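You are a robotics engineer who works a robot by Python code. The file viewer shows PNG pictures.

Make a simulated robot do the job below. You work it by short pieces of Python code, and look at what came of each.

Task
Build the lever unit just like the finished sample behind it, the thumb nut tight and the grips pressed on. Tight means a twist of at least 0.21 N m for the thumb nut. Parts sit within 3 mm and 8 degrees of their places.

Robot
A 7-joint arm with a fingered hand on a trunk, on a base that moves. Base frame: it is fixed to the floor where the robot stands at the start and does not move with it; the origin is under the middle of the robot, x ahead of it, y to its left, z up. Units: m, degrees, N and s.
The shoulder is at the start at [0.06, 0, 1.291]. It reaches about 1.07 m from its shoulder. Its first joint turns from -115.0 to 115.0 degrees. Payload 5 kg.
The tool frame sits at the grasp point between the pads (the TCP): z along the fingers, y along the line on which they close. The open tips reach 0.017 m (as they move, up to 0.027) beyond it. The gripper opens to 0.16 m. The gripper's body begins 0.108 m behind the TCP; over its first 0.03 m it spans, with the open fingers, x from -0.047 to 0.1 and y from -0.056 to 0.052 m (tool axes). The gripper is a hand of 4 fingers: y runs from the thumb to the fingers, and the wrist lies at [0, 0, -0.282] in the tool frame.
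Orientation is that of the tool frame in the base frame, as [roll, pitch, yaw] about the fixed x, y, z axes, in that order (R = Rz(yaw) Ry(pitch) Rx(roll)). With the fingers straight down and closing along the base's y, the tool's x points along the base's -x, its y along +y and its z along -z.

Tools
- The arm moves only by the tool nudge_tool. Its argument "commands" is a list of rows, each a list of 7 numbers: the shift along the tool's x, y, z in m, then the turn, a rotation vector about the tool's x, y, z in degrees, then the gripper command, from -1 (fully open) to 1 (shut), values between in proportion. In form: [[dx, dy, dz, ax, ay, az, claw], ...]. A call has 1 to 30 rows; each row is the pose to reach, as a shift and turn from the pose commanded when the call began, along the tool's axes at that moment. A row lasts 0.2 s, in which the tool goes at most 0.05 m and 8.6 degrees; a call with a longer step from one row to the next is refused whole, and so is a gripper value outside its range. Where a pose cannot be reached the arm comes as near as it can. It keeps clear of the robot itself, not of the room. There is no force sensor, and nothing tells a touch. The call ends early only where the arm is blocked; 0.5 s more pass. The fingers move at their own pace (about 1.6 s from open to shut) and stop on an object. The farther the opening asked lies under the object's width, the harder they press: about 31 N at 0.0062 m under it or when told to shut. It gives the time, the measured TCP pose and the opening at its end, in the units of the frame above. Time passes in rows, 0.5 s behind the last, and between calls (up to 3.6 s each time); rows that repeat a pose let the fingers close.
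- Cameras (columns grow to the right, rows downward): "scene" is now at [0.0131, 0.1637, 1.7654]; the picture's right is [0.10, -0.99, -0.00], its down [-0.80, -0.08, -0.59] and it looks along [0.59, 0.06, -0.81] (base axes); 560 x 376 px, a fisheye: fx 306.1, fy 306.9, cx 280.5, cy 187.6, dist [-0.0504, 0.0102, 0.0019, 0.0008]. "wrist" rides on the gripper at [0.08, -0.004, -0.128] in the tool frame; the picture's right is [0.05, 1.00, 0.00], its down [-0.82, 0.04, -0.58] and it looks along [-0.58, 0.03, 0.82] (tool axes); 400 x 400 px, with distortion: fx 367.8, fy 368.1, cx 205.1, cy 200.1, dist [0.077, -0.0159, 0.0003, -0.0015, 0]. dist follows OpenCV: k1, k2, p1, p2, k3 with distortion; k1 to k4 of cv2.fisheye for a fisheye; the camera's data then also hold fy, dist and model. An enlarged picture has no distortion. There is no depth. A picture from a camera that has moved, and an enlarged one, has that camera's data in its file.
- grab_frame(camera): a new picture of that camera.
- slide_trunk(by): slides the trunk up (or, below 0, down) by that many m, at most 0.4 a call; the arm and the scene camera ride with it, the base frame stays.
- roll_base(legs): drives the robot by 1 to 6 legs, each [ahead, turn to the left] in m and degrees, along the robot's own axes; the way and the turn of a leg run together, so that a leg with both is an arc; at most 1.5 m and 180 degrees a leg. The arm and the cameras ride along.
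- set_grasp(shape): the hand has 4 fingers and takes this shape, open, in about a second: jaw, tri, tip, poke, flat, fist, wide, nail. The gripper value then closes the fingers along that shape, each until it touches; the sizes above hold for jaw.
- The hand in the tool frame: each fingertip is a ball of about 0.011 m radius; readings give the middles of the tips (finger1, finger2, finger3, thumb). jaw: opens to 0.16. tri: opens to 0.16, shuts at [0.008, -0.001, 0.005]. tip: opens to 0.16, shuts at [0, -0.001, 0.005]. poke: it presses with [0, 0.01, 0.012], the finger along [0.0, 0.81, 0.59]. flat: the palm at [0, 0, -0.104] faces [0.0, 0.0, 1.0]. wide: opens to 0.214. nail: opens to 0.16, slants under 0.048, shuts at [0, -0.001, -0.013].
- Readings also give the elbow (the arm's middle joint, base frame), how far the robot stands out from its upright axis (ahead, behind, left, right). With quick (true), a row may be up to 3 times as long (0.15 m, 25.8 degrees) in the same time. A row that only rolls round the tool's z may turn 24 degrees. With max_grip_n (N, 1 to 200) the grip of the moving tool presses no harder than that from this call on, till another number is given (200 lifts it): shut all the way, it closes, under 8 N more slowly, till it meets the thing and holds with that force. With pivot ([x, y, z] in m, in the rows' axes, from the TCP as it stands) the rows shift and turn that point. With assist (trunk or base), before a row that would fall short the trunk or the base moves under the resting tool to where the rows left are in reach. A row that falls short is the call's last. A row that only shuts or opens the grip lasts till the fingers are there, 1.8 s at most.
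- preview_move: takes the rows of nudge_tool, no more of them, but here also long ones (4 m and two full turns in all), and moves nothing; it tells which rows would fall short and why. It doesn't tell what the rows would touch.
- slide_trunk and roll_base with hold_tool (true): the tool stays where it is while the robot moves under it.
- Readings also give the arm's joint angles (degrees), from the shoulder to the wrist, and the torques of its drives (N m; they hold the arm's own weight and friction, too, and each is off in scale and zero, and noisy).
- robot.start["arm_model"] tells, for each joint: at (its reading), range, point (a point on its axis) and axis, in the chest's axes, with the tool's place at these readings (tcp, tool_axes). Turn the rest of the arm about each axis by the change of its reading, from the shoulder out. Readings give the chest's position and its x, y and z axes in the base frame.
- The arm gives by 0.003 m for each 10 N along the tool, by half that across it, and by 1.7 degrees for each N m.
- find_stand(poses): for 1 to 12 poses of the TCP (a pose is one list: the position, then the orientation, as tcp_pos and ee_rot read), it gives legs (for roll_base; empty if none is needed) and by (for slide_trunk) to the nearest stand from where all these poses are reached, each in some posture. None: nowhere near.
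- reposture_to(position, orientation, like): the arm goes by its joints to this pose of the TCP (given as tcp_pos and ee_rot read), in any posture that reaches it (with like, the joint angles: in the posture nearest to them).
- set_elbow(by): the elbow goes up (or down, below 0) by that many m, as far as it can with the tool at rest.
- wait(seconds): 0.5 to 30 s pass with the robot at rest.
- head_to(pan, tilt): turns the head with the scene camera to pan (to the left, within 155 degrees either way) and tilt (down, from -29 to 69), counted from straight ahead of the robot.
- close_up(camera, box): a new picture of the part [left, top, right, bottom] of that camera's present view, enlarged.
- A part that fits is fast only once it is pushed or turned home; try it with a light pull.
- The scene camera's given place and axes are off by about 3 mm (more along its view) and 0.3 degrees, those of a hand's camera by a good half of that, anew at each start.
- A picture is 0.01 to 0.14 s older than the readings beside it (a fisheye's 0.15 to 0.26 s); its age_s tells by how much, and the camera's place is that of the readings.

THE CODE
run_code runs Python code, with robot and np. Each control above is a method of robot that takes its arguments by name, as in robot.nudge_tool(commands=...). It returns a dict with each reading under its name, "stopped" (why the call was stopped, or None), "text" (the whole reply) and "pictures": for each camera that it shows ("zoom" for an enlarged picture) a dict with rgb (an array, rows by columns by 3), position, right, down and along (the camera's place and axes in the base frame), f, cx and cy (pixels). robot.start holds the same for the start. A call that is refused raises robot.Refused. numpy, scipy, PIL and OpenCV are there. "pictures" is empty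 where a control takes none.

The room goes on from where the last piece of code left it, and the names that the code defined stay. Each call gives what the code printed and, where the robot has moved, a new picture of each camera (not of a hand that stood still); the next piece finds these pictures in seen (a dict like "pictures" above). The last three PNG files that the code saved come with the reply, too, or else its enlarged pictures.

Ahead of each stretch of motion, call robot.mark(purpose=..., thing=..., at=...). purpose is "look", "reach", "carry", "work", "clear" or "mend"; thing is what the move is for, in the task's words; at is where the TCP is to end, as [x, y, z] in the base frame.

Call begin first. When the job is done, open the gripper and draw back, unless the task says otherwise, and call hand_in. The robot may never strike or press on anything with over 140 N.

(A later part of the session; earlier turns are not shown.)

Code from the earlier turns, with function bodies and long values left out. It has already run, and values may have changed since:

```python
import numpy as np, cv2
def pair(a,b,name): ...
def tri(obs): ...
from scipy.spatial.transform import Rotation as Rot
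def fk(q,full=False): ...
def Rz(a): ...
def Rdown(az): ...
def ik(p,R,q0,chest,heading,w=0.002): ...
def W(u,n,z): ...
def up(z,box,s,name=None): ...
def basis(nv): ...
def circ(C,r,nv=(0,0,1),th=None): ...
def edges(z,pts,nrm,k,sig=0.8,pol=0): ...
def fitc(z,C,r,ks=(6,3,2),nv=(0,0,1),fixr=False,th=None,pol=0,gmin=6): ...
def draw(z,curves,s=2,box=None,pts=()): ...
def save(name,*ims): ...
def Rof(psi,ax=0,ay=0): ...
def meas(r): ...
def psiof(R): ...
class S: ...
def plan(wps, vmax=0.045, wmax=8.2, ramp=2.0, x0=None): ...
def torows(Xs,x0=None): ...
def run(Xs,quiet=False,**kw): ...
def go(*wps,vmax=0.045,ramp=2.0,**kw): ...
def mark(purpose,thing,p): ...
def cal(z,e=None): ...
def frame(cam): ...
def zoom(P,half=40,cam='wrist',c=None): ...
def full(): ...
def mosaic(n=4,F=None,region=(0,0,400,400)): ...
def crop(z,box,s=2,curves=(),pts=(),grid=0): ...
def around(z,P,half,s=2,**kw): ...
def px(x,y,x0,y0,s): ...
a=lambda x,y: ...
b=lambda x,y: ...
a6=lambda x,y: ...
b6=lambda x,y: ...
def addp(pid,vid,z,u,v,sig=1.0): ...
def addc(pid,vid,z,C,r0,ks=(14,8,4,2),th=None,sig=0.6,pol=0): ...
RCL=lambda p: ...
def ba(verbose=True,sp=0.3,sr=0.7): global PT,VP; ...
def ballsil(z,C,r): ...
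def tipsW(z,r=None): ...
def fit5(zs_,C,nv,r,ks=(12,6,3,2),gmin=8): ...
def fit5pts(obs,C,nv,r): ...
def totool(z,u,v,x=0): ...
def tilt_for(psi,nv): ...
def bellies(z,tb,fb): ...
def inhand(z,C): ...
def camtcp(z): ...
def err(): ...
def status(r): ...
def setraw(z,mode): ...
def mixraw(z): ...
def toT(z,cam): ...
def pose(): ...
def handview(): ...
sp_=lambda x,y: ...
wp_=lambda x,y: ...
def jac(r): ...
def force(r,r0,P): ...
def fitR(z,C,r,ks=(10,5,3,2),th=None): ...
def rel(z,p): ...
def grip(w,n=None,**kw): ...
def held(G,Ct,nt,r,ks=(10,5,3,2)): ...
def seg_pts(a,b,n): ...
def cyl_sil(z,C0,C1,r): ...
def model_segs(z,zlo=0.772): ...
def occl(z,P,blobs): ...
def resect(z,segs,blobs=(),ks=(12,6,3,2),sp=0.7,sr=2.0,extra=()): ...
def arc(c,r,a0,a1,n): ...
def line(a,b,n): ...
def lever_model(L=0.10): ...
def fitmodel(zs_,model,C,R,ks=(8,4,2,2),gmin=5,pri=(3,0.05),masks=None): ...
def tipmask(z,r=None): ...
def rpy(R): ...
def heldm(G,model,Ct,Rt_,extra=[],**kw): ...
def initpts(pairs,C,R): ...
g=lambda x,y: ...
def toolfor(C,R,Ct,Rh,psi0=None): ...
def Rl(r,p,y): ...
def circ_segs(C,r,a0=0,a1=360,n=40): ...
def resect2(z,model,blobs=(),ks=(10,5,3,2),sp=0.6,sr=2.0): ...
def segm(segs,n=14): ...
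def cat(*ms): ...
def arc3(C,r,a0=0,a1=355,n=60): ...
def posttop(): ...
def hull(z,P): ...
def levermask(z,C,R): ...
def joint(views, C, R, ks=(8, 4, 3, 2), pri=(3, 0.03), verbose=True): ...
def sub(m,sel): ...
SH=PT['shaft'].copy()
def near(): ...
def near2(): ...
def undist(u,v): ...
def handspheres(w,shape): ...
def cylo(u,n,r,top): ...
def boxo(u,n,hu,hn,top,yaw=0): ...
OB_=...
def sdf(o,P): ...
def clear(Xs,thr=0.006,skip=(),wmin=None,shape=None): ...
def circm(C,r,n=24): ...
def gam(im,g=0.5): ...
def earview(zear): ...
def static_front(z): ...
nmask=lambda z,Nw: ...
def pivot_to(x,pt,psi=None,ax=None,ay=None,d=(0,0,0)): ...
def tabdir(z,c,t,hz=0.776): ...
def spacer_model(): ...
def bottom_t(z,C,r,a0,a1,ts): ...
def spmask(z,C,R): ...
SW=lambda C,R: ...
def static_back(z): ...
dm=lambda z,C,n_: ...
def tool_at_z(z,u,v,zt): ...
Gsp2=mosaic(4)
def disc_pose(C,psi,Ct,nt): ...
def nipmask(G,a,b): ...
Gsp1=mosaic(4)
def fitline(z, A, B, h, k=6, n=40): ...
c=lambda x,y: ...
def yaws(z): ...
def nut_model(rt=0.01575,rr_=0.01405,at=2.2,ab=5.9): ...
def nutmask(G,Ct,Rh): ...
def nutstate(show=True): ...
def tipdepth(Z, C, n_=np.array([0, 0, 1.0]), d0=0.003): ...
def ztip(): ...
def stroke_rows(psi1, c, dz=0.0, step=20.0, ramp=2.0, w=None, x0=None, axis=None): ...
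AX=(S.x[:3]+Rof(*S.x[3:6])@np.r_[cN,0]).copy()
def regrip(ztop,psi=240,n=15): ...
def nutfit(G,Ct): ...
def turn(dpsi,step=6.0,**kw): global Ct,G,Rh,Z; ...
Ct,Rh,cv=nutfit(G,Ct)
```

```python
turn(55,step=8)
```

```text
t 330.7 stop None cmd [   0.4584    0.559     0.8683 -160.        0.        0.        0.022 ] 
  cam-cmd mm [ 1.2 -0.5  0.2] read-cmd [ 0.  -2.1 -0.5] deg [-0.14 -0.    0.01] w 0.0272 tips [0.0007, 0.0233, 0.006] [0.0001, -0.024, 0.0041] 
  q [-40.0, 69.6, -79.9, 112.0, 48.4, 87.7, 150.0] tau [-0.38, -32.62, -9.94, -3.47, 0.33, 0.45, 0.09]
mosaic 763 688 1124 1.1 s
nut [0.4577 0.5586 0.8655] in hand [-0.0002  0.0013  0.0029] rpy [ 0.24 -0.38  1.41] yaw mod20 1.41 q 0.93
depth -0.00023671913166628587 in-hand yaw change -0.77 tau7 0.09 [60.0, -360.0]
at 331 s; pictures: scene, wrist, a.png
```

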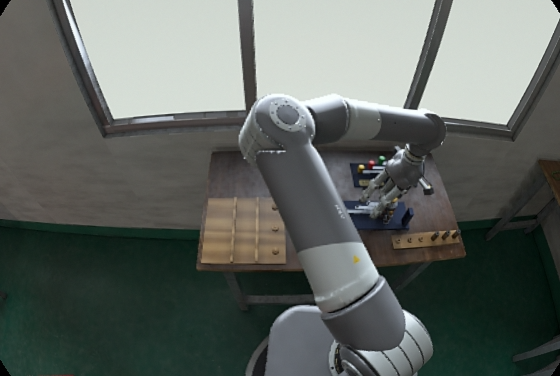

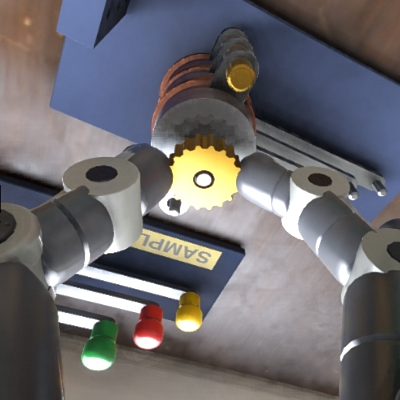

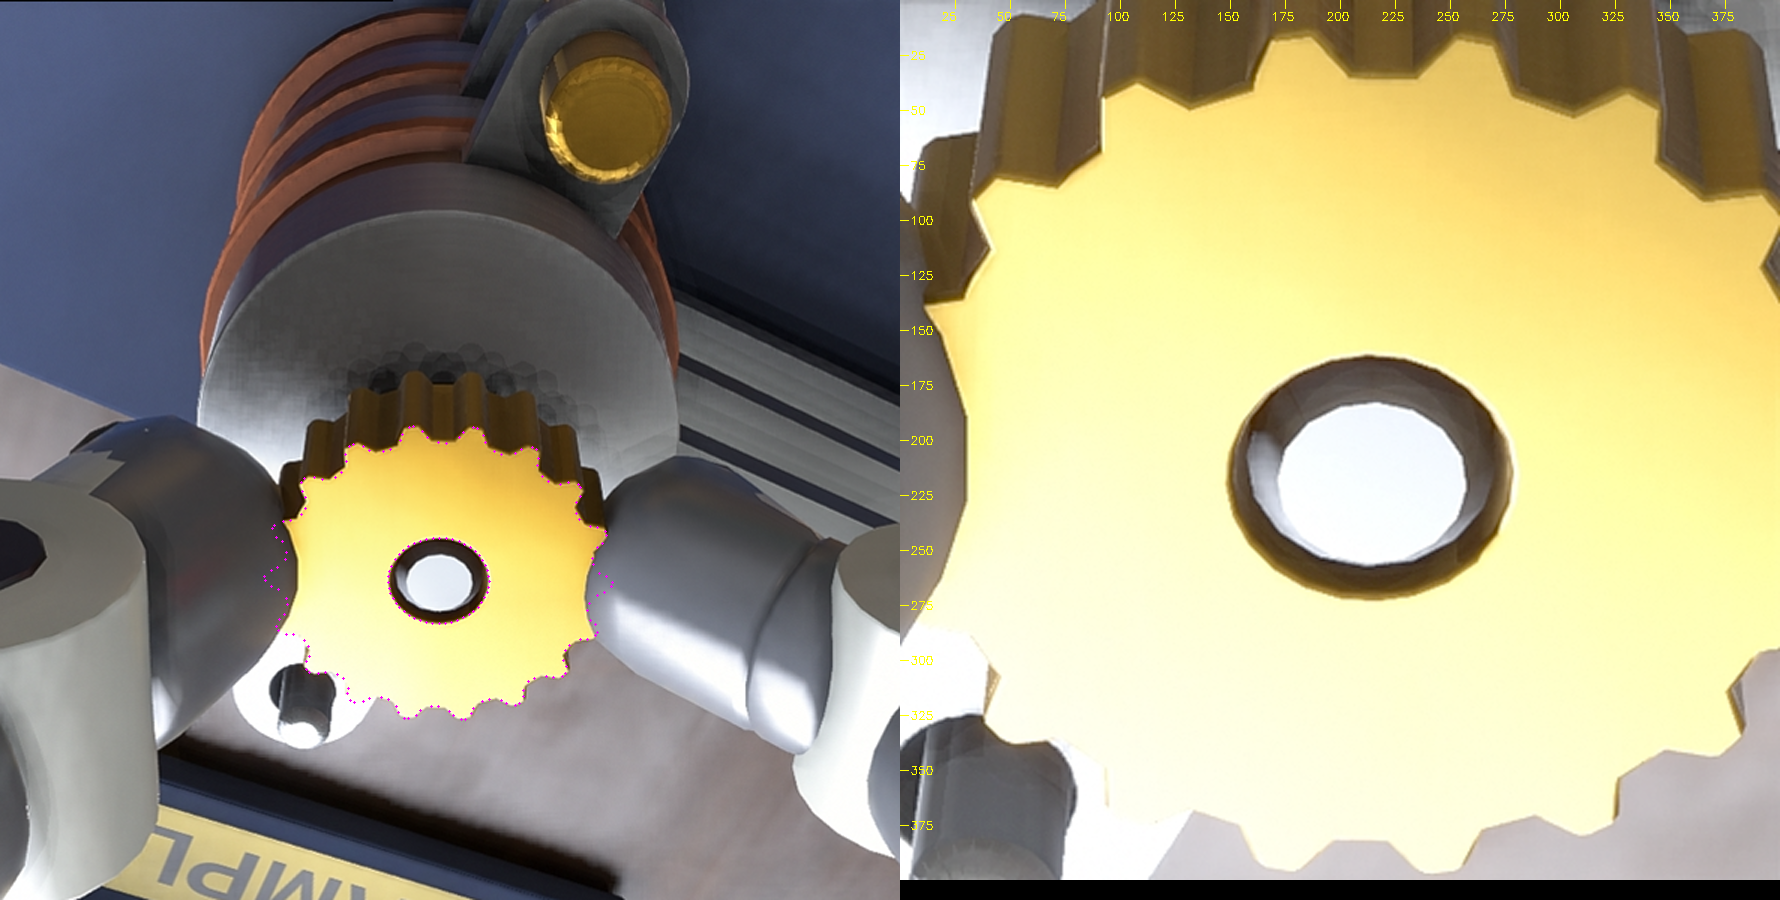

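```python
AX[:2]=[0.4578,0.5578]
regrip(0.8657,psi=180,n=22)
G=handview(); Ct,Rh,cv=nutfit(G,Ct)
turn(90,step=10)
```

```text
t 337.1 stop None cmd [  0.4582   0.5579   0.8685 180.       0.       0.       0.022 ] 
  cam-cmd mm [ 1.1 -0.   0.5] read-cmd [-0.  -1.5 -1.1] deg [-0.01 -0.16 -0.16] w 0.0284 tips [0.0007, 0.0233, 0.006] [0.0005, -0.0249, 0.0027] 
  q [14.2, 30.2, -1.2, 112.3, -10.5, 43.5, -123.5] tau [0.97, -37.23, -0.54, -7.21, -0.06, 0.13, -0.01]
mosaic 763 688 1124 1.1 s
nut [0.4578 0.5584 0.8661] in hand [-0.0005  0.001   0.0026] rpy [ 0.16 -0.03  1.85] yaw mod20 1.85 q 0.91
t 339.7 stop None cmd [ 0.457   0.5576  0.8681 90.      0.      0.      0.022 ] 
  cam-cmd mm [-1.  -1.7  0.9] read-cmd [ 1.4 -0.2 -1.8] deg [0.08 0.13 0.21] w 0.0274 tips [0.0007, 0.0233, 0.006] [0.0, -0.0249, 0.0044] 
  q [-5.1, 32.3, -24.5, 112.6, 8.8, 45.6, -50.7] tau [-0.59, -34.66, -2.57, -6.89, 0.27, 0.15, 0.2]
mosaic 763 688 1124 1.1 s
nut [0.4565 0.5577 0.8663] in hand [0.     0.001  0.0023] rpy [-0.18 -0.14 15.11] yaw mod20 15.11 q 0.92
depth -0.0007219719916130963 in-hand yaw change -3.08 tau7 0.2 [310.0, -170.0]
at 340 s; pictures: scene, wrist, a.png
```

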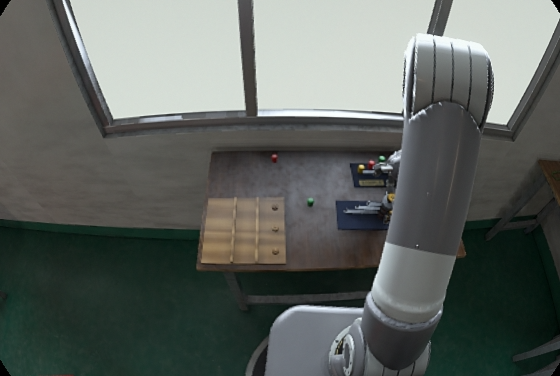

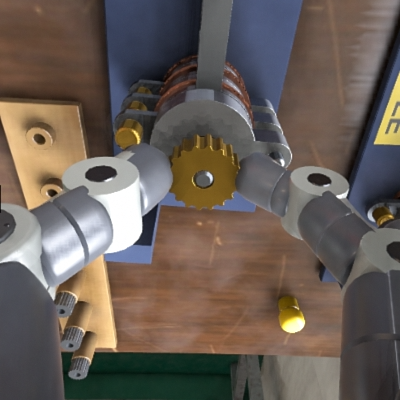

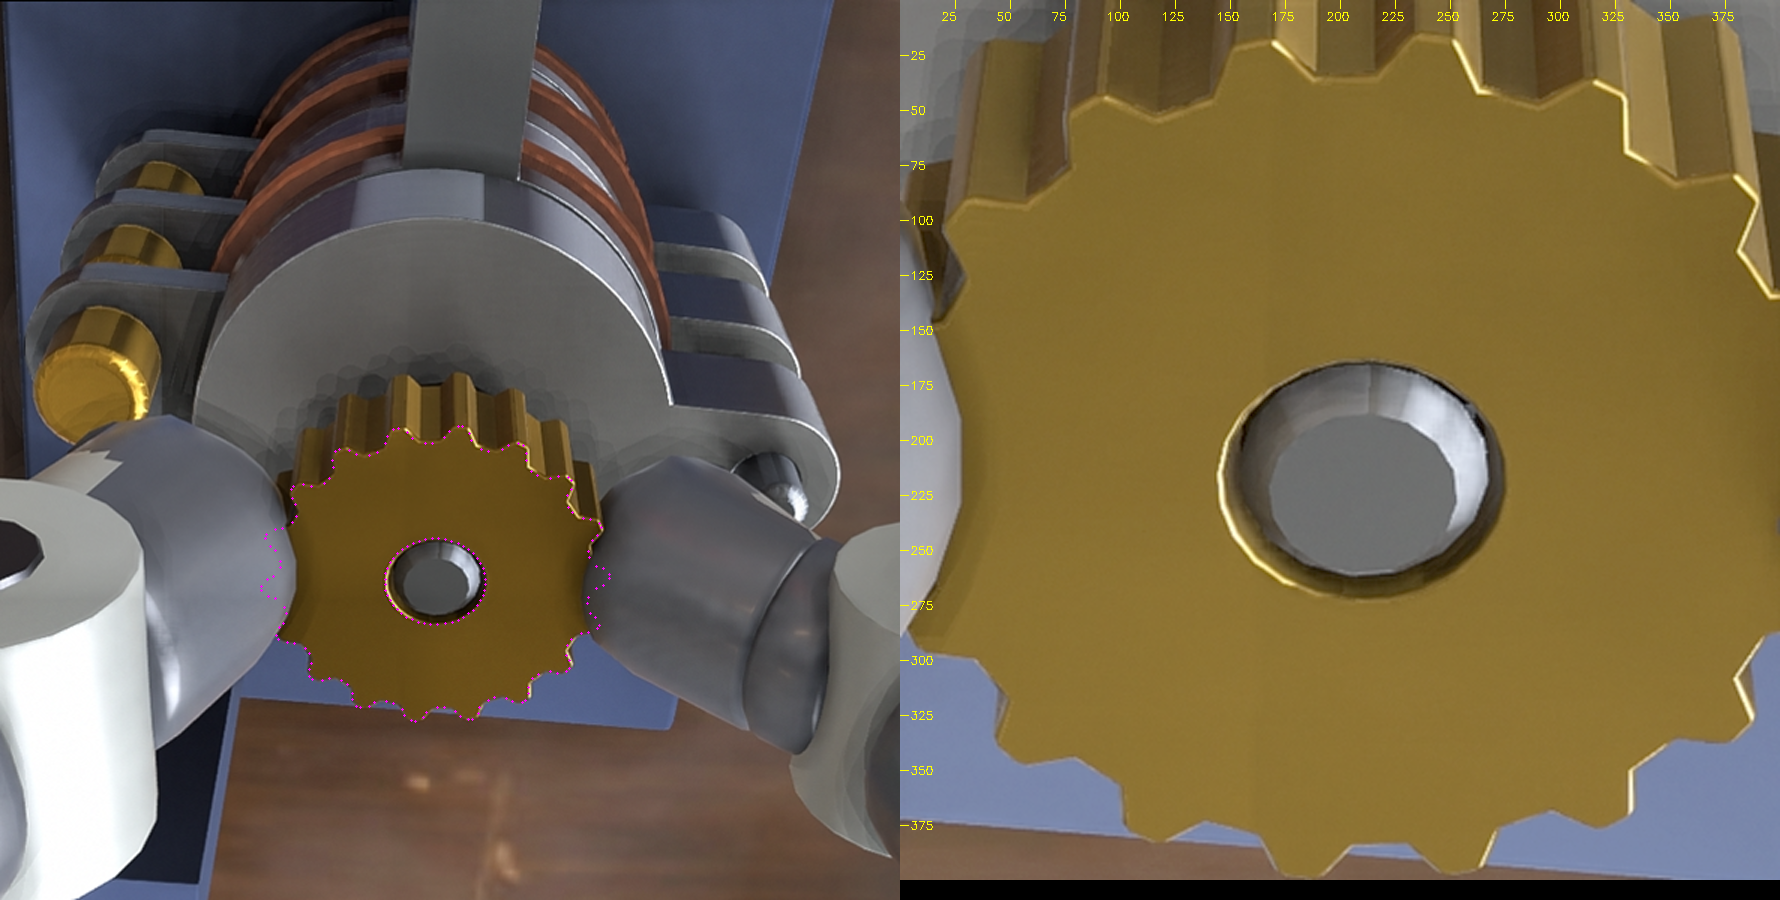

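```python
turn(27,step=5)
```

```text
t 341.5 stop None cmd [ 0.4567  0.5576  0.868  63.      0.      0.      0.022 ] 
  cam-cmd mm [-0.9 -1.4 -0.3] read-cmd [ 1.4 -0.1 -1.9] deg [0.12 0.   0.38] w 0.0274 tips [0.0007, 0.0233, 0.006] [0.0, -0.0249, 0.0044] 
  q [-10.5, 33.9, -31.0, 112.5, 13.9, 47.0, -28.5] tau [-1.72, -33.46, -2.84, -6.91, 0.51, 0.39, 0.46]
mosaic 763 688 1124 1.1 s
nut [0.4568 0.5578 0.8658] in hand [-0.0001  0.001   0.0021] rpy [-0.63 -0.01  9.75] yaw mod20 9.75 q 0.96
depth -0.000879911754523992 in-hand yaw change -1.55 tau7 0.46 [280.0, -200.0]
at 341 s; pictures: scene, wrist, a.png
```

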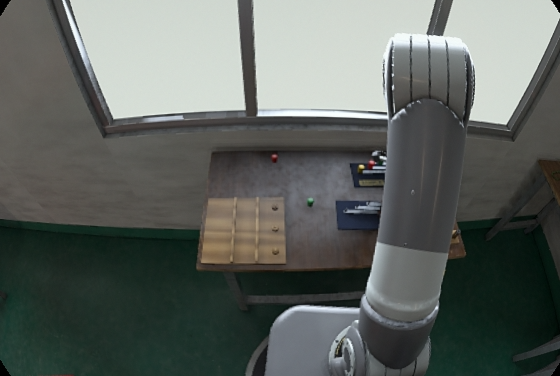

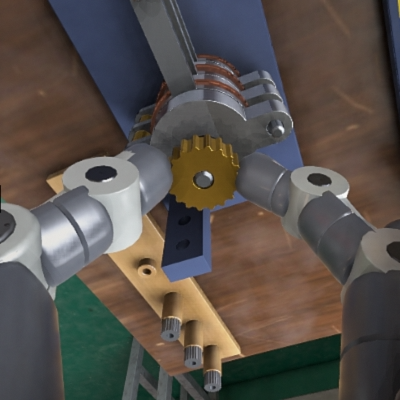

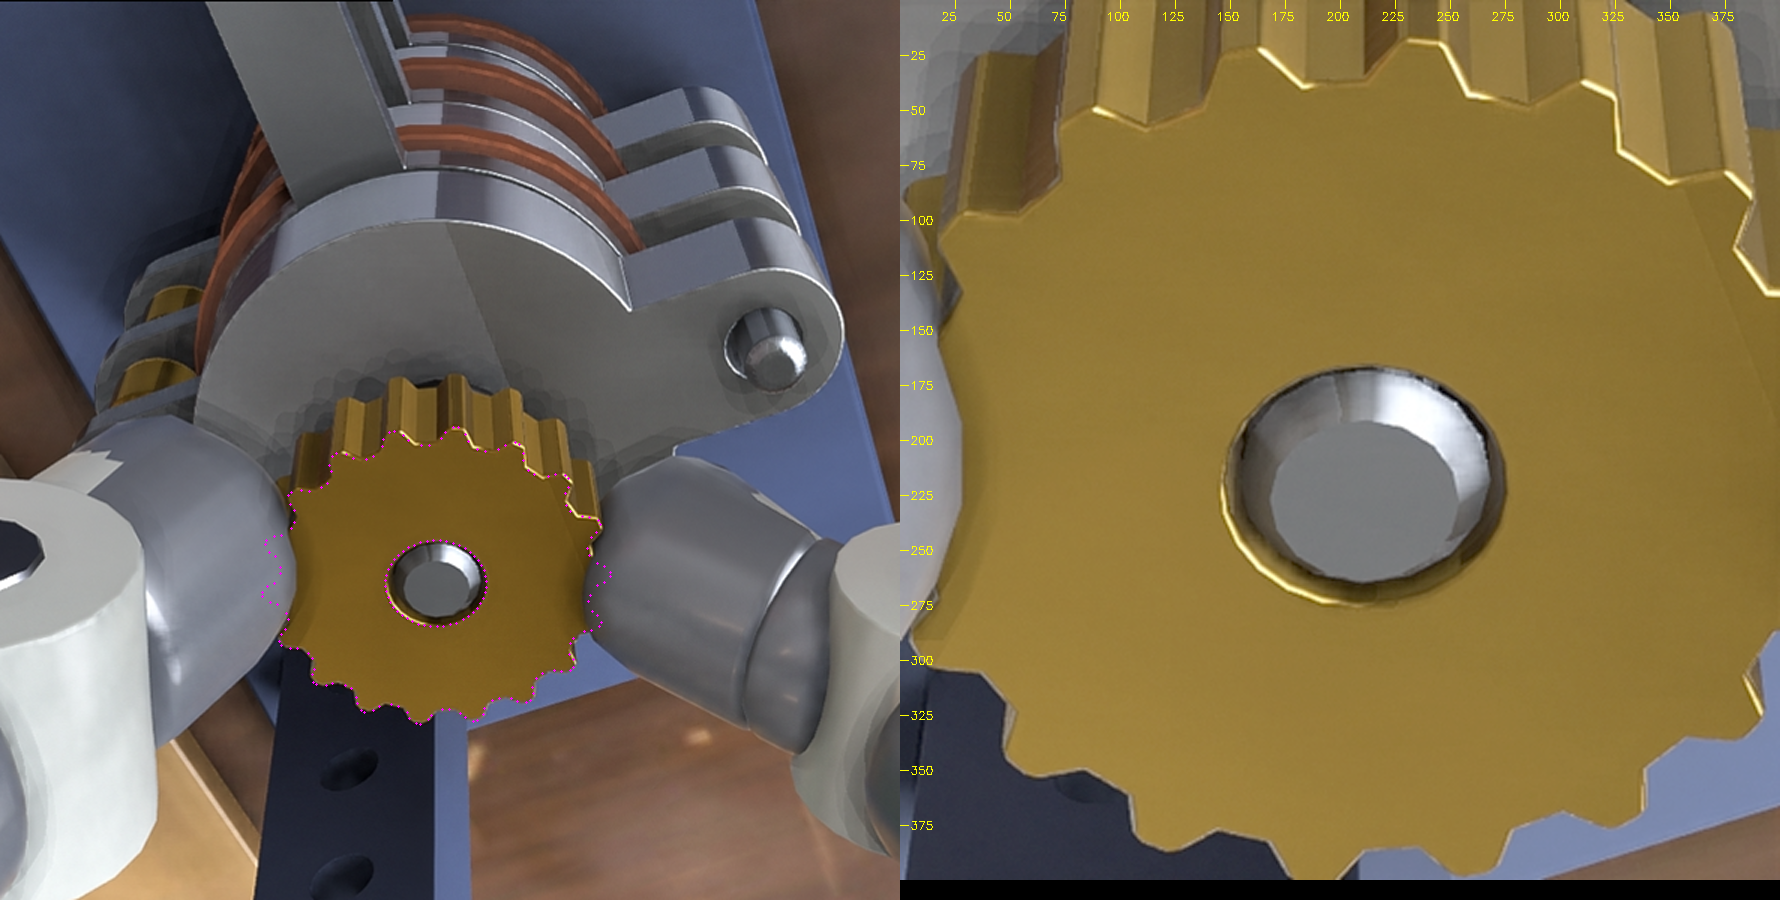

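```python
r=robot.grab_frame(camera='wrist'); print(list(r.keys()))
def taus(n=6):
    T=[]
    for i in range(n):
        r=robot.grab_frame(camera='wrist')
        if 'joint torques' not in r: r=robot.wait(seconds=0.5)
        T.append(r['joint torques'])
    return np.array(T)
T_=taus(4); print(T_[:,6],T_.mean(0))
```

```text
['stopped', 'text', 'taken', 'pictures']
[0.28 0.31 0.24 0.3 ] [ -0.465  -33.8075  -3.095   -6.83     0.3125   0.245    0.2825]
at 344 s; pictures: scene, wrist
```

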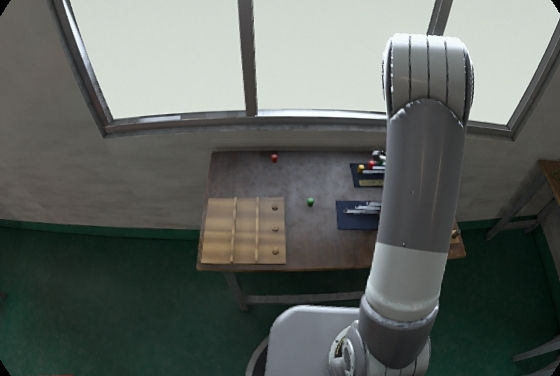

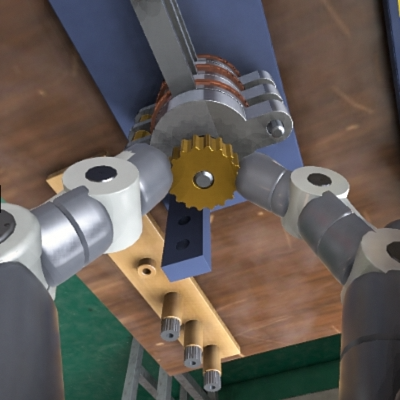

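```python
turn(17,step=4,max_grip_n=28)
```

```text
t 345.1 stop None cmd [ 0.4565  0.5578  0.8679 46.      0.      0.      0.022 ] 
  cam-cmd mm [-0.7 -0.4  0.4] read-cmd [ 1.2 -0.9 -1.7] deg [ 0.32 -0.15  0.71] w 0.0273 tips [0.0007, 0.0233, 0.006] [0.0005, -0.0233, 0.0028] 
  q [-13.7, 34.9, -35.0, 112.8, 17.4, 47.7, -15.0] tau [-0.26, -32.9, -3.89, -6.83, 0.41, 0.14, 0.44]
mosaic 763 688 1124 1.2 s
nut [0.4573 0.5582 0.8657] in hand [-0.0004  0.0012  0.0025] rpy [-1.03  0.06 13.85] yaw mod20 13.85 q 0.88
depth -0.0009278113894200862 in-hand yaw change -0.93 tau7 0.44 [260.0, -220.0]
at 345 s; pictures: scene, wrist, a.png
```

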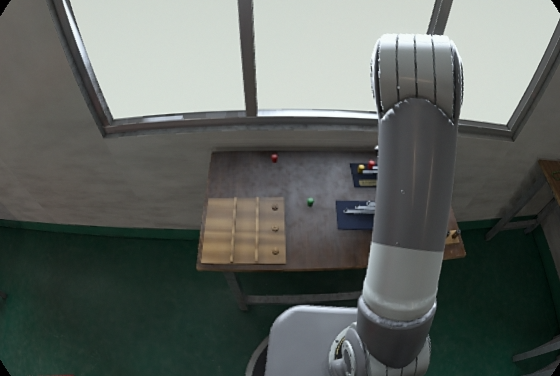

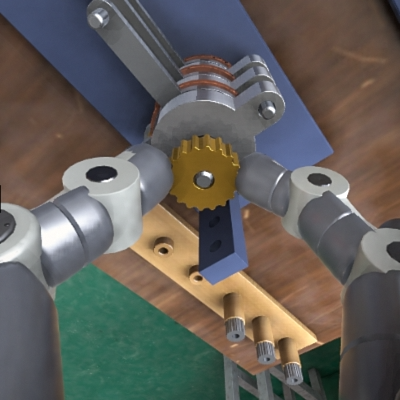

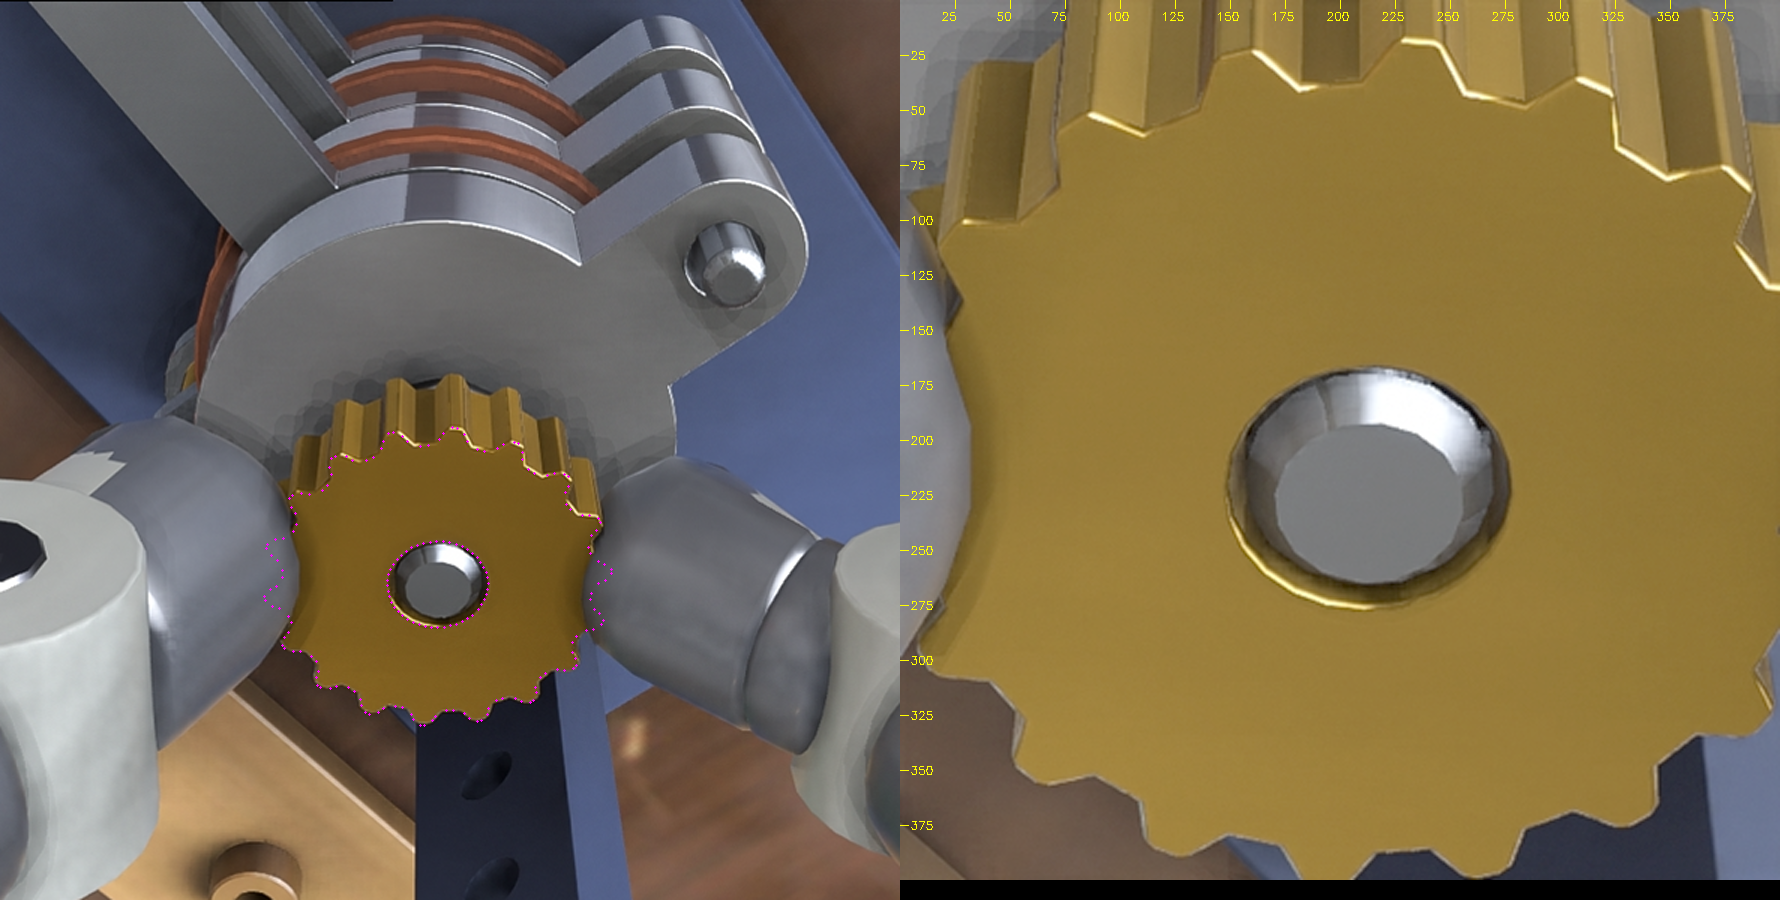

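```python
T_=taus(3); print(T_[:,6],T_.mean(0))
r=robot.grab_frame(camera='wrist'); z=toT(r['pictures']['wrist'],'wrist'); print(Rot.from_matrix(z['Rt']@Rof(*S.x[3:6]).T).as_rotvec(degrees=True))
```

```text
[0.41 0.42 0.3 ] [ -0.05   -33.26    -3.78    -6.8467   0.33     0.1967   0.3767]
[ 0.1482 -0.078   0.3876]
at 347 s; pictures: scene, wrist
```

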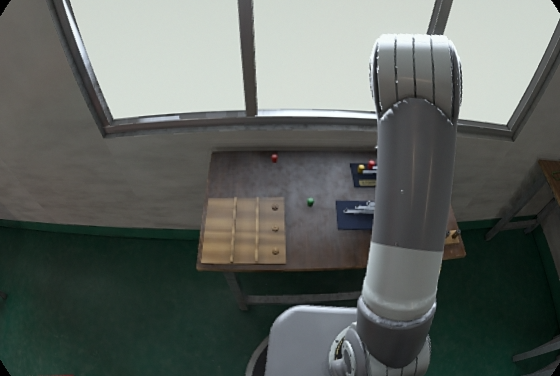

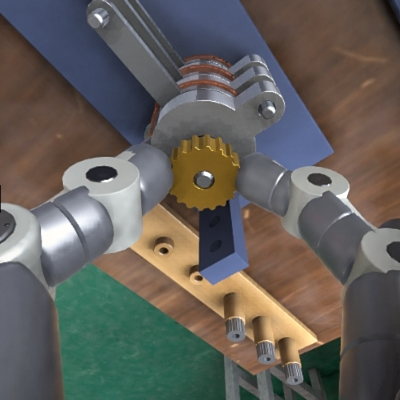

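```python
turn(9,step=3)
```

```text
t 347.7 stop None cmd [ 0.4564  0.5579  0.8679 37.      0.      0.      0.022 ] 
  cam-cmd mm [-0.2  0.6 -0.6] read-cmd [ 1.4 -1.  -1.8] deg [0.11 0.29 0.72] w 0.0273 tips [0.0007, 0.0233, 0.006] [0.0005, -0.0233, 0.0028] 
  q [-15.1, 35.8, -37.0, 112.5, 19.0, 49.0, -8.1] tau [-0.17, -32.8, -4.56, -6.89, 0.37, 0.12, 0.46]
mosaic 763 688 1124 1.2 s
nut [0.4572 0.559  0.866 ] in hand [0.0001 0.0011 0.0017] rpy [-0.55 -0.12  5.61] yaw mod20 5.61 q 0.92
depth -0.0009505074937037314 in-hand yaw change -0.76 tau7 0.46 [250.0, -220.0]
at 348 s; pictures: scene, wrist, a.png
```

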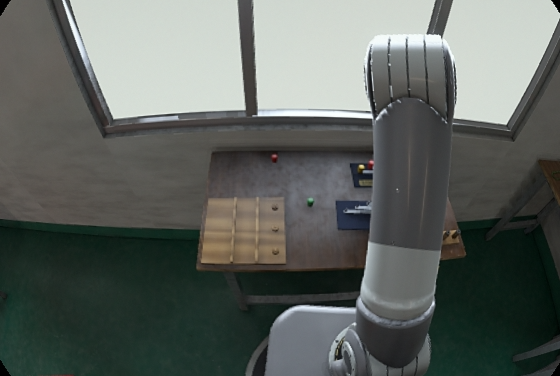

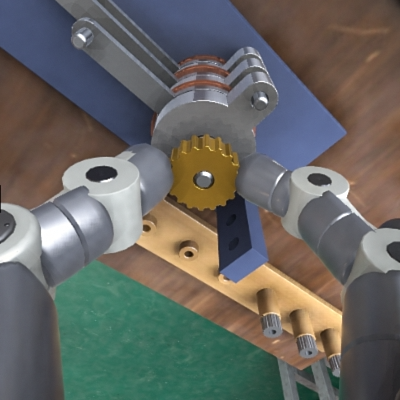

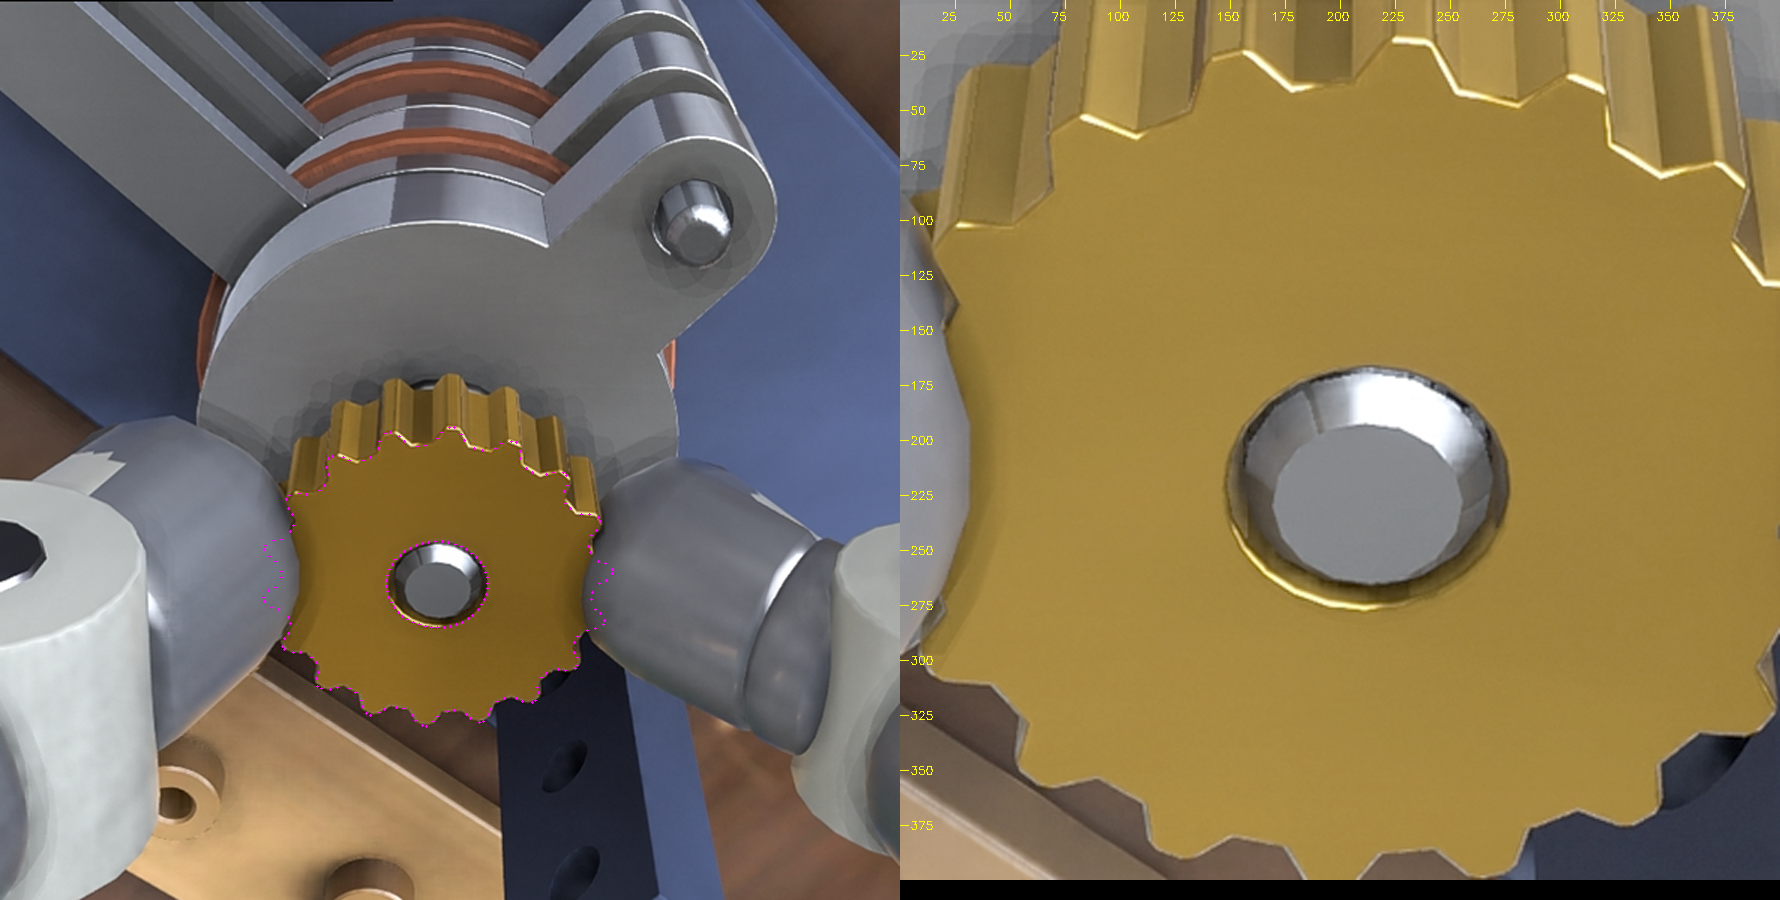

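```python
mark('clear','thumb nut',S.x[:3]+[0,0,0.04])
grip(0.044); S.sq=0
G=handview(); Ct_,Rh_,cv=nutfit(G,Ct); print(S.r['joint torques'])
OB_['nutS']=cylo(SH[0],SH[1],0.016,0.8655)
RG=np.array([0.0997,0.7895,0.7615])
pts=[RG+[0,0,h] for h in (0,0.01,0.02,0.03)]
save('a.png',around(Gsp1,RG+[0,0,0.015],110,4,grid=20,pts=pts),around(Gsp2,RG+[0,0,0.015],125,3.5,grid=20,pts=pts))
GF=mosaic(3); save('b.png',crop(GF,(0,0,2000,2000),1.2)); Gtight=GF
```

```text
t 349.2 stop None cmd [ 0.4564  0.5579  0.8679 37.      0.      0.      0.044 ] 
  cam-cmd mm [ 0.4  0.7 -0.5] read-cmd [ 1.3 -0.9 -1.8] deg [0.08 0.11 0.09] w 0.0439 tips [-0.0003, 0.0317, 0.0056] [-0.0004, -0.0339, 0.0042] 
  q [-15.2, 35.8, -37.2, 112.4, 19.1, 49.2, -7.5] tau [0.29, -33.22, -4.74, -6.2, -0.05, -0.13, 0.09]
mosaic 763 688 1124 1.1 s
nut [0.4574 0.5591 0.8663] in hand [0.0002 0.0011 0.0013] rpy [-0.09 -0.56  7.19] yaw mod20 7.19 q 0.9
[0.29, -33.22, -4.74, -6.2, -0.05, -0.13, 0.09]
mosaic 1094 1105 1015 2.9 s
at 349 s; pictures: scene, wrist, a.png, b.png
```

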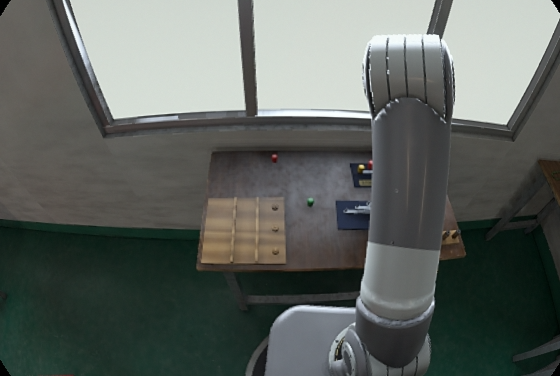

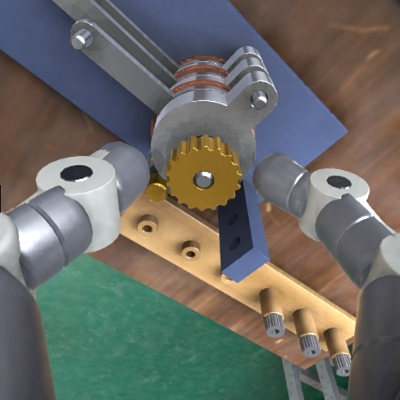

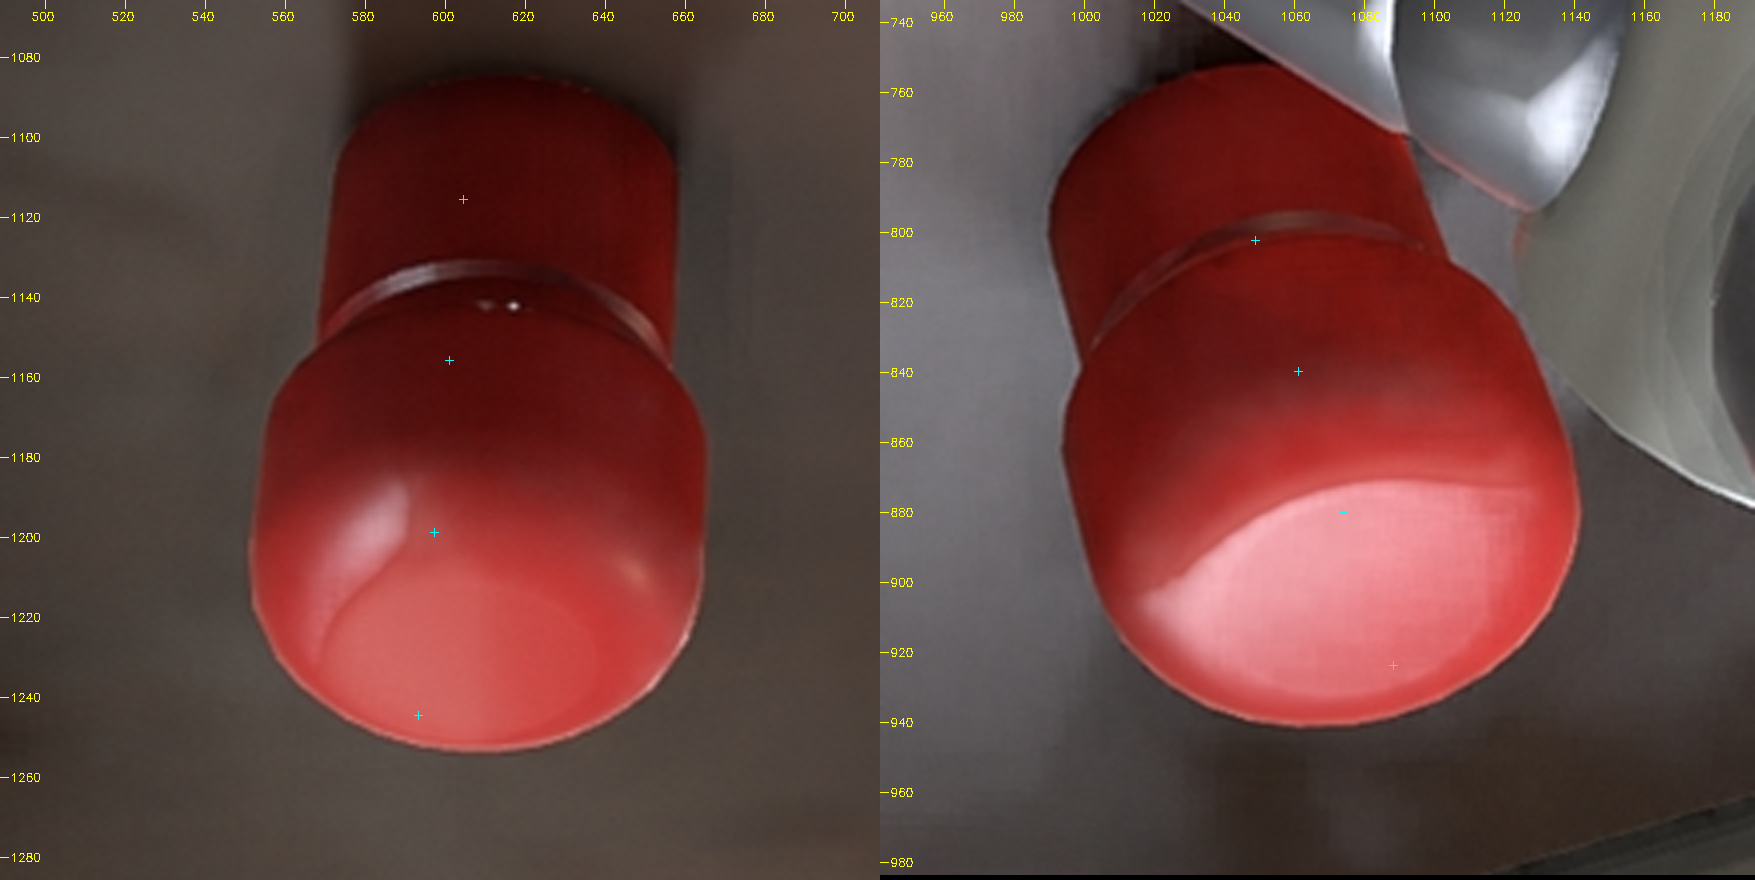

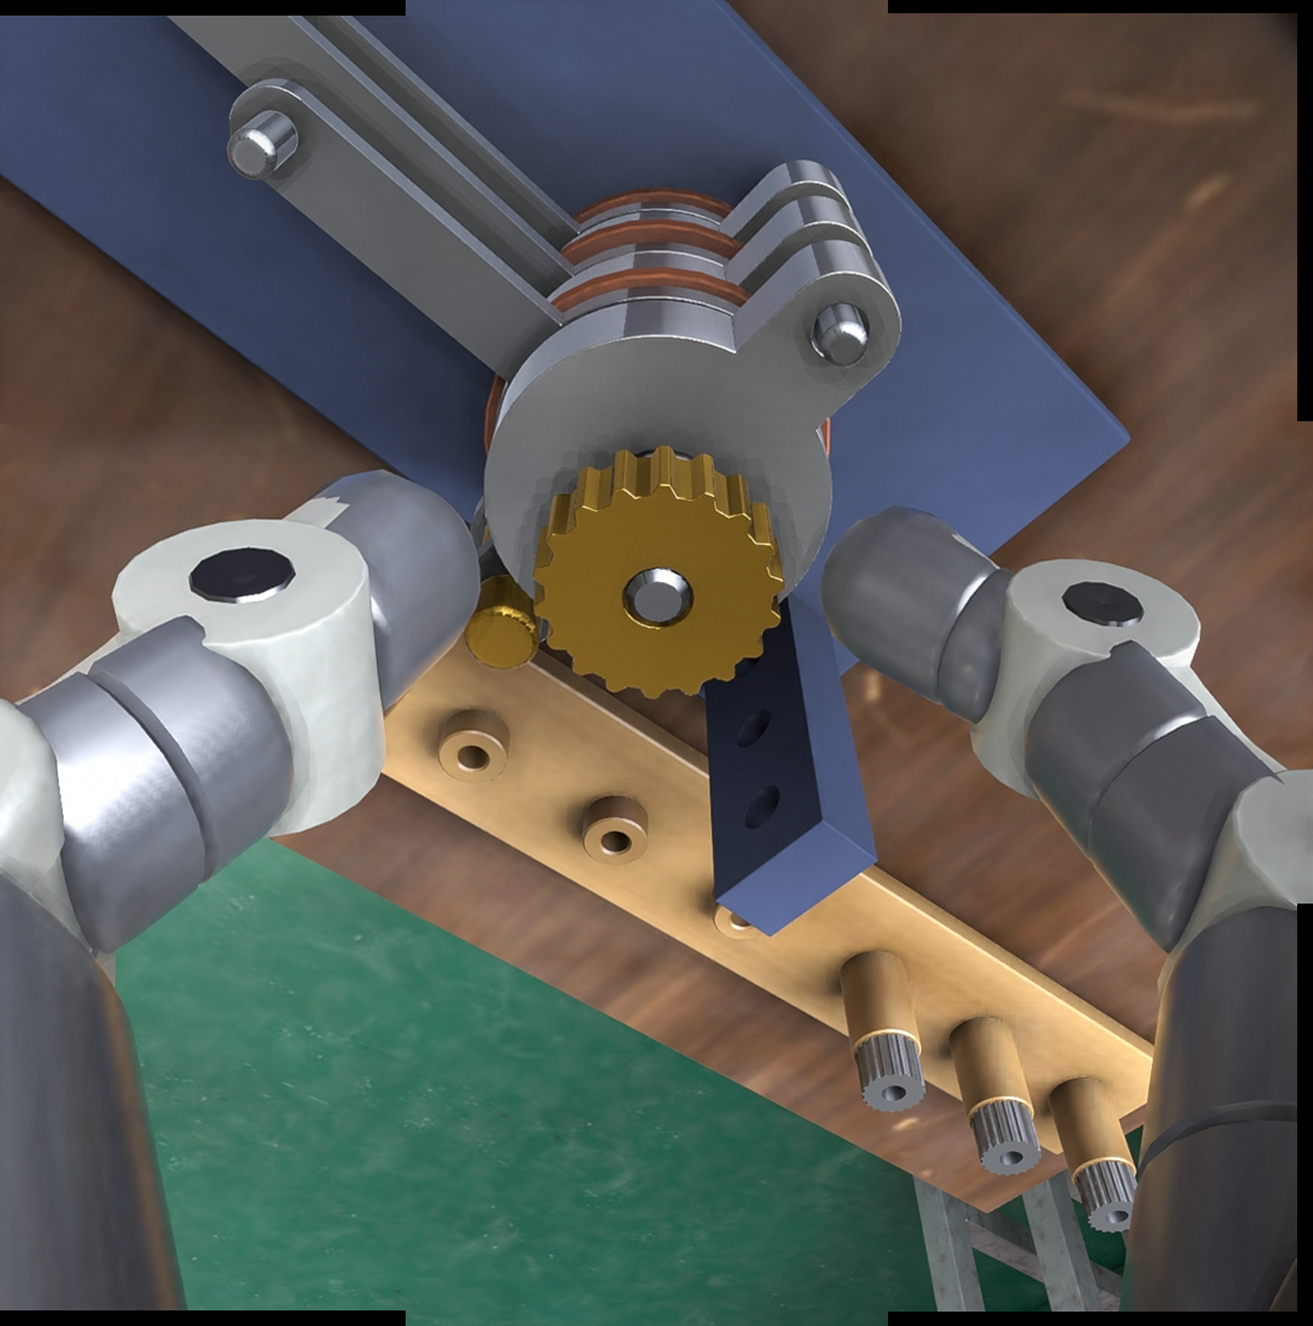

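```python
import inspect
c=frame('scene')
save('a.png',cv2.resize(c['rgb'],None,fx=3,fy=3,interpolation=cv2.INTER_CUBIC)) if True else None
print(S.r['text'])
for k in ['green','yellow','red','a1','a2','a3','rack','post','nutS','spost','sarms','sstack']: print(k,OB_[k])
```

```text
t: 349.2
tcp_pos: [0.7208, -0.0164, 0.8661]
ee_rot: [180.0, -0.2, 75.2]
width: 0.0439
shape: tip
fingertips: [[0.0302, 0.1243, -0.014], [-0.0003, 0.0317, 0.0056], [-0.03, 0.1235, -0.0129], [-0.0004, -0.0339, 0.0042]]
joint angles: [-15.2, 35.8, -37.2, 112.4, 19.1, 49.2, -7.5]
joint torques: [0.29, -33.22, -4.74, -6.2, -0.05, -0.13, 0.09]
elbow: [0.4311, 0.0081, 1.4173]
joints allow a turn about the tool's z of: [250.0, -220.0]
trunk travel left (down, up): [-0.73, 0.26]
robot x, y, heading: [0.19, -0.1909, 31.6]
stands out: [0.667, 0.302, 0.345, 0.345]
chest position: [0.1915, -0.189, 1.1229]
chest axes: [[0.8509, 0.5254, -0.0001], [-0.5254, 0.8509, 0.0], [0.0, 0.0001, 1.0]]
head pan, tilt: [5.7, 53.7]
green ('c', array([0.2146, 0.602 ]), 0.012, 0.793)
yellow ('c', array([0.664, 0.655]), 0.012, 0.793)
red ('c', array([0.0997, 0.7895]), 0.012, 0.793)
a1 ('c', array([0.6202, 0.456 ]), 0.009, 0.809)
a2 ('c', array([0.6643, 0.4565]), 0.009, 0.809)
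a3 ('c', array([0.7083, 0.4571]), 0.009, 0.809)
rack ('b', array([0.597, 0.455]), (0.13, 0.025), 0.768, 0)
post ('b', array([0.5217, 0.5189]), (0.007, 0.013), 0.845, -2.6)
nutS ('c', array([0.4581, 0.5579]), 0.016, 0.8655)
spost ('b', array([0.596, 0.686]), (0.022, 0.013), 0.845, 0)
sarms ('b', array([0.465, 0.722]), (0.08, 0.013), 0.858, 0)
sstack ('c', array([0.533, 0.722]), 0.027, 0.868)
at 349 s; pictures: a.png
```

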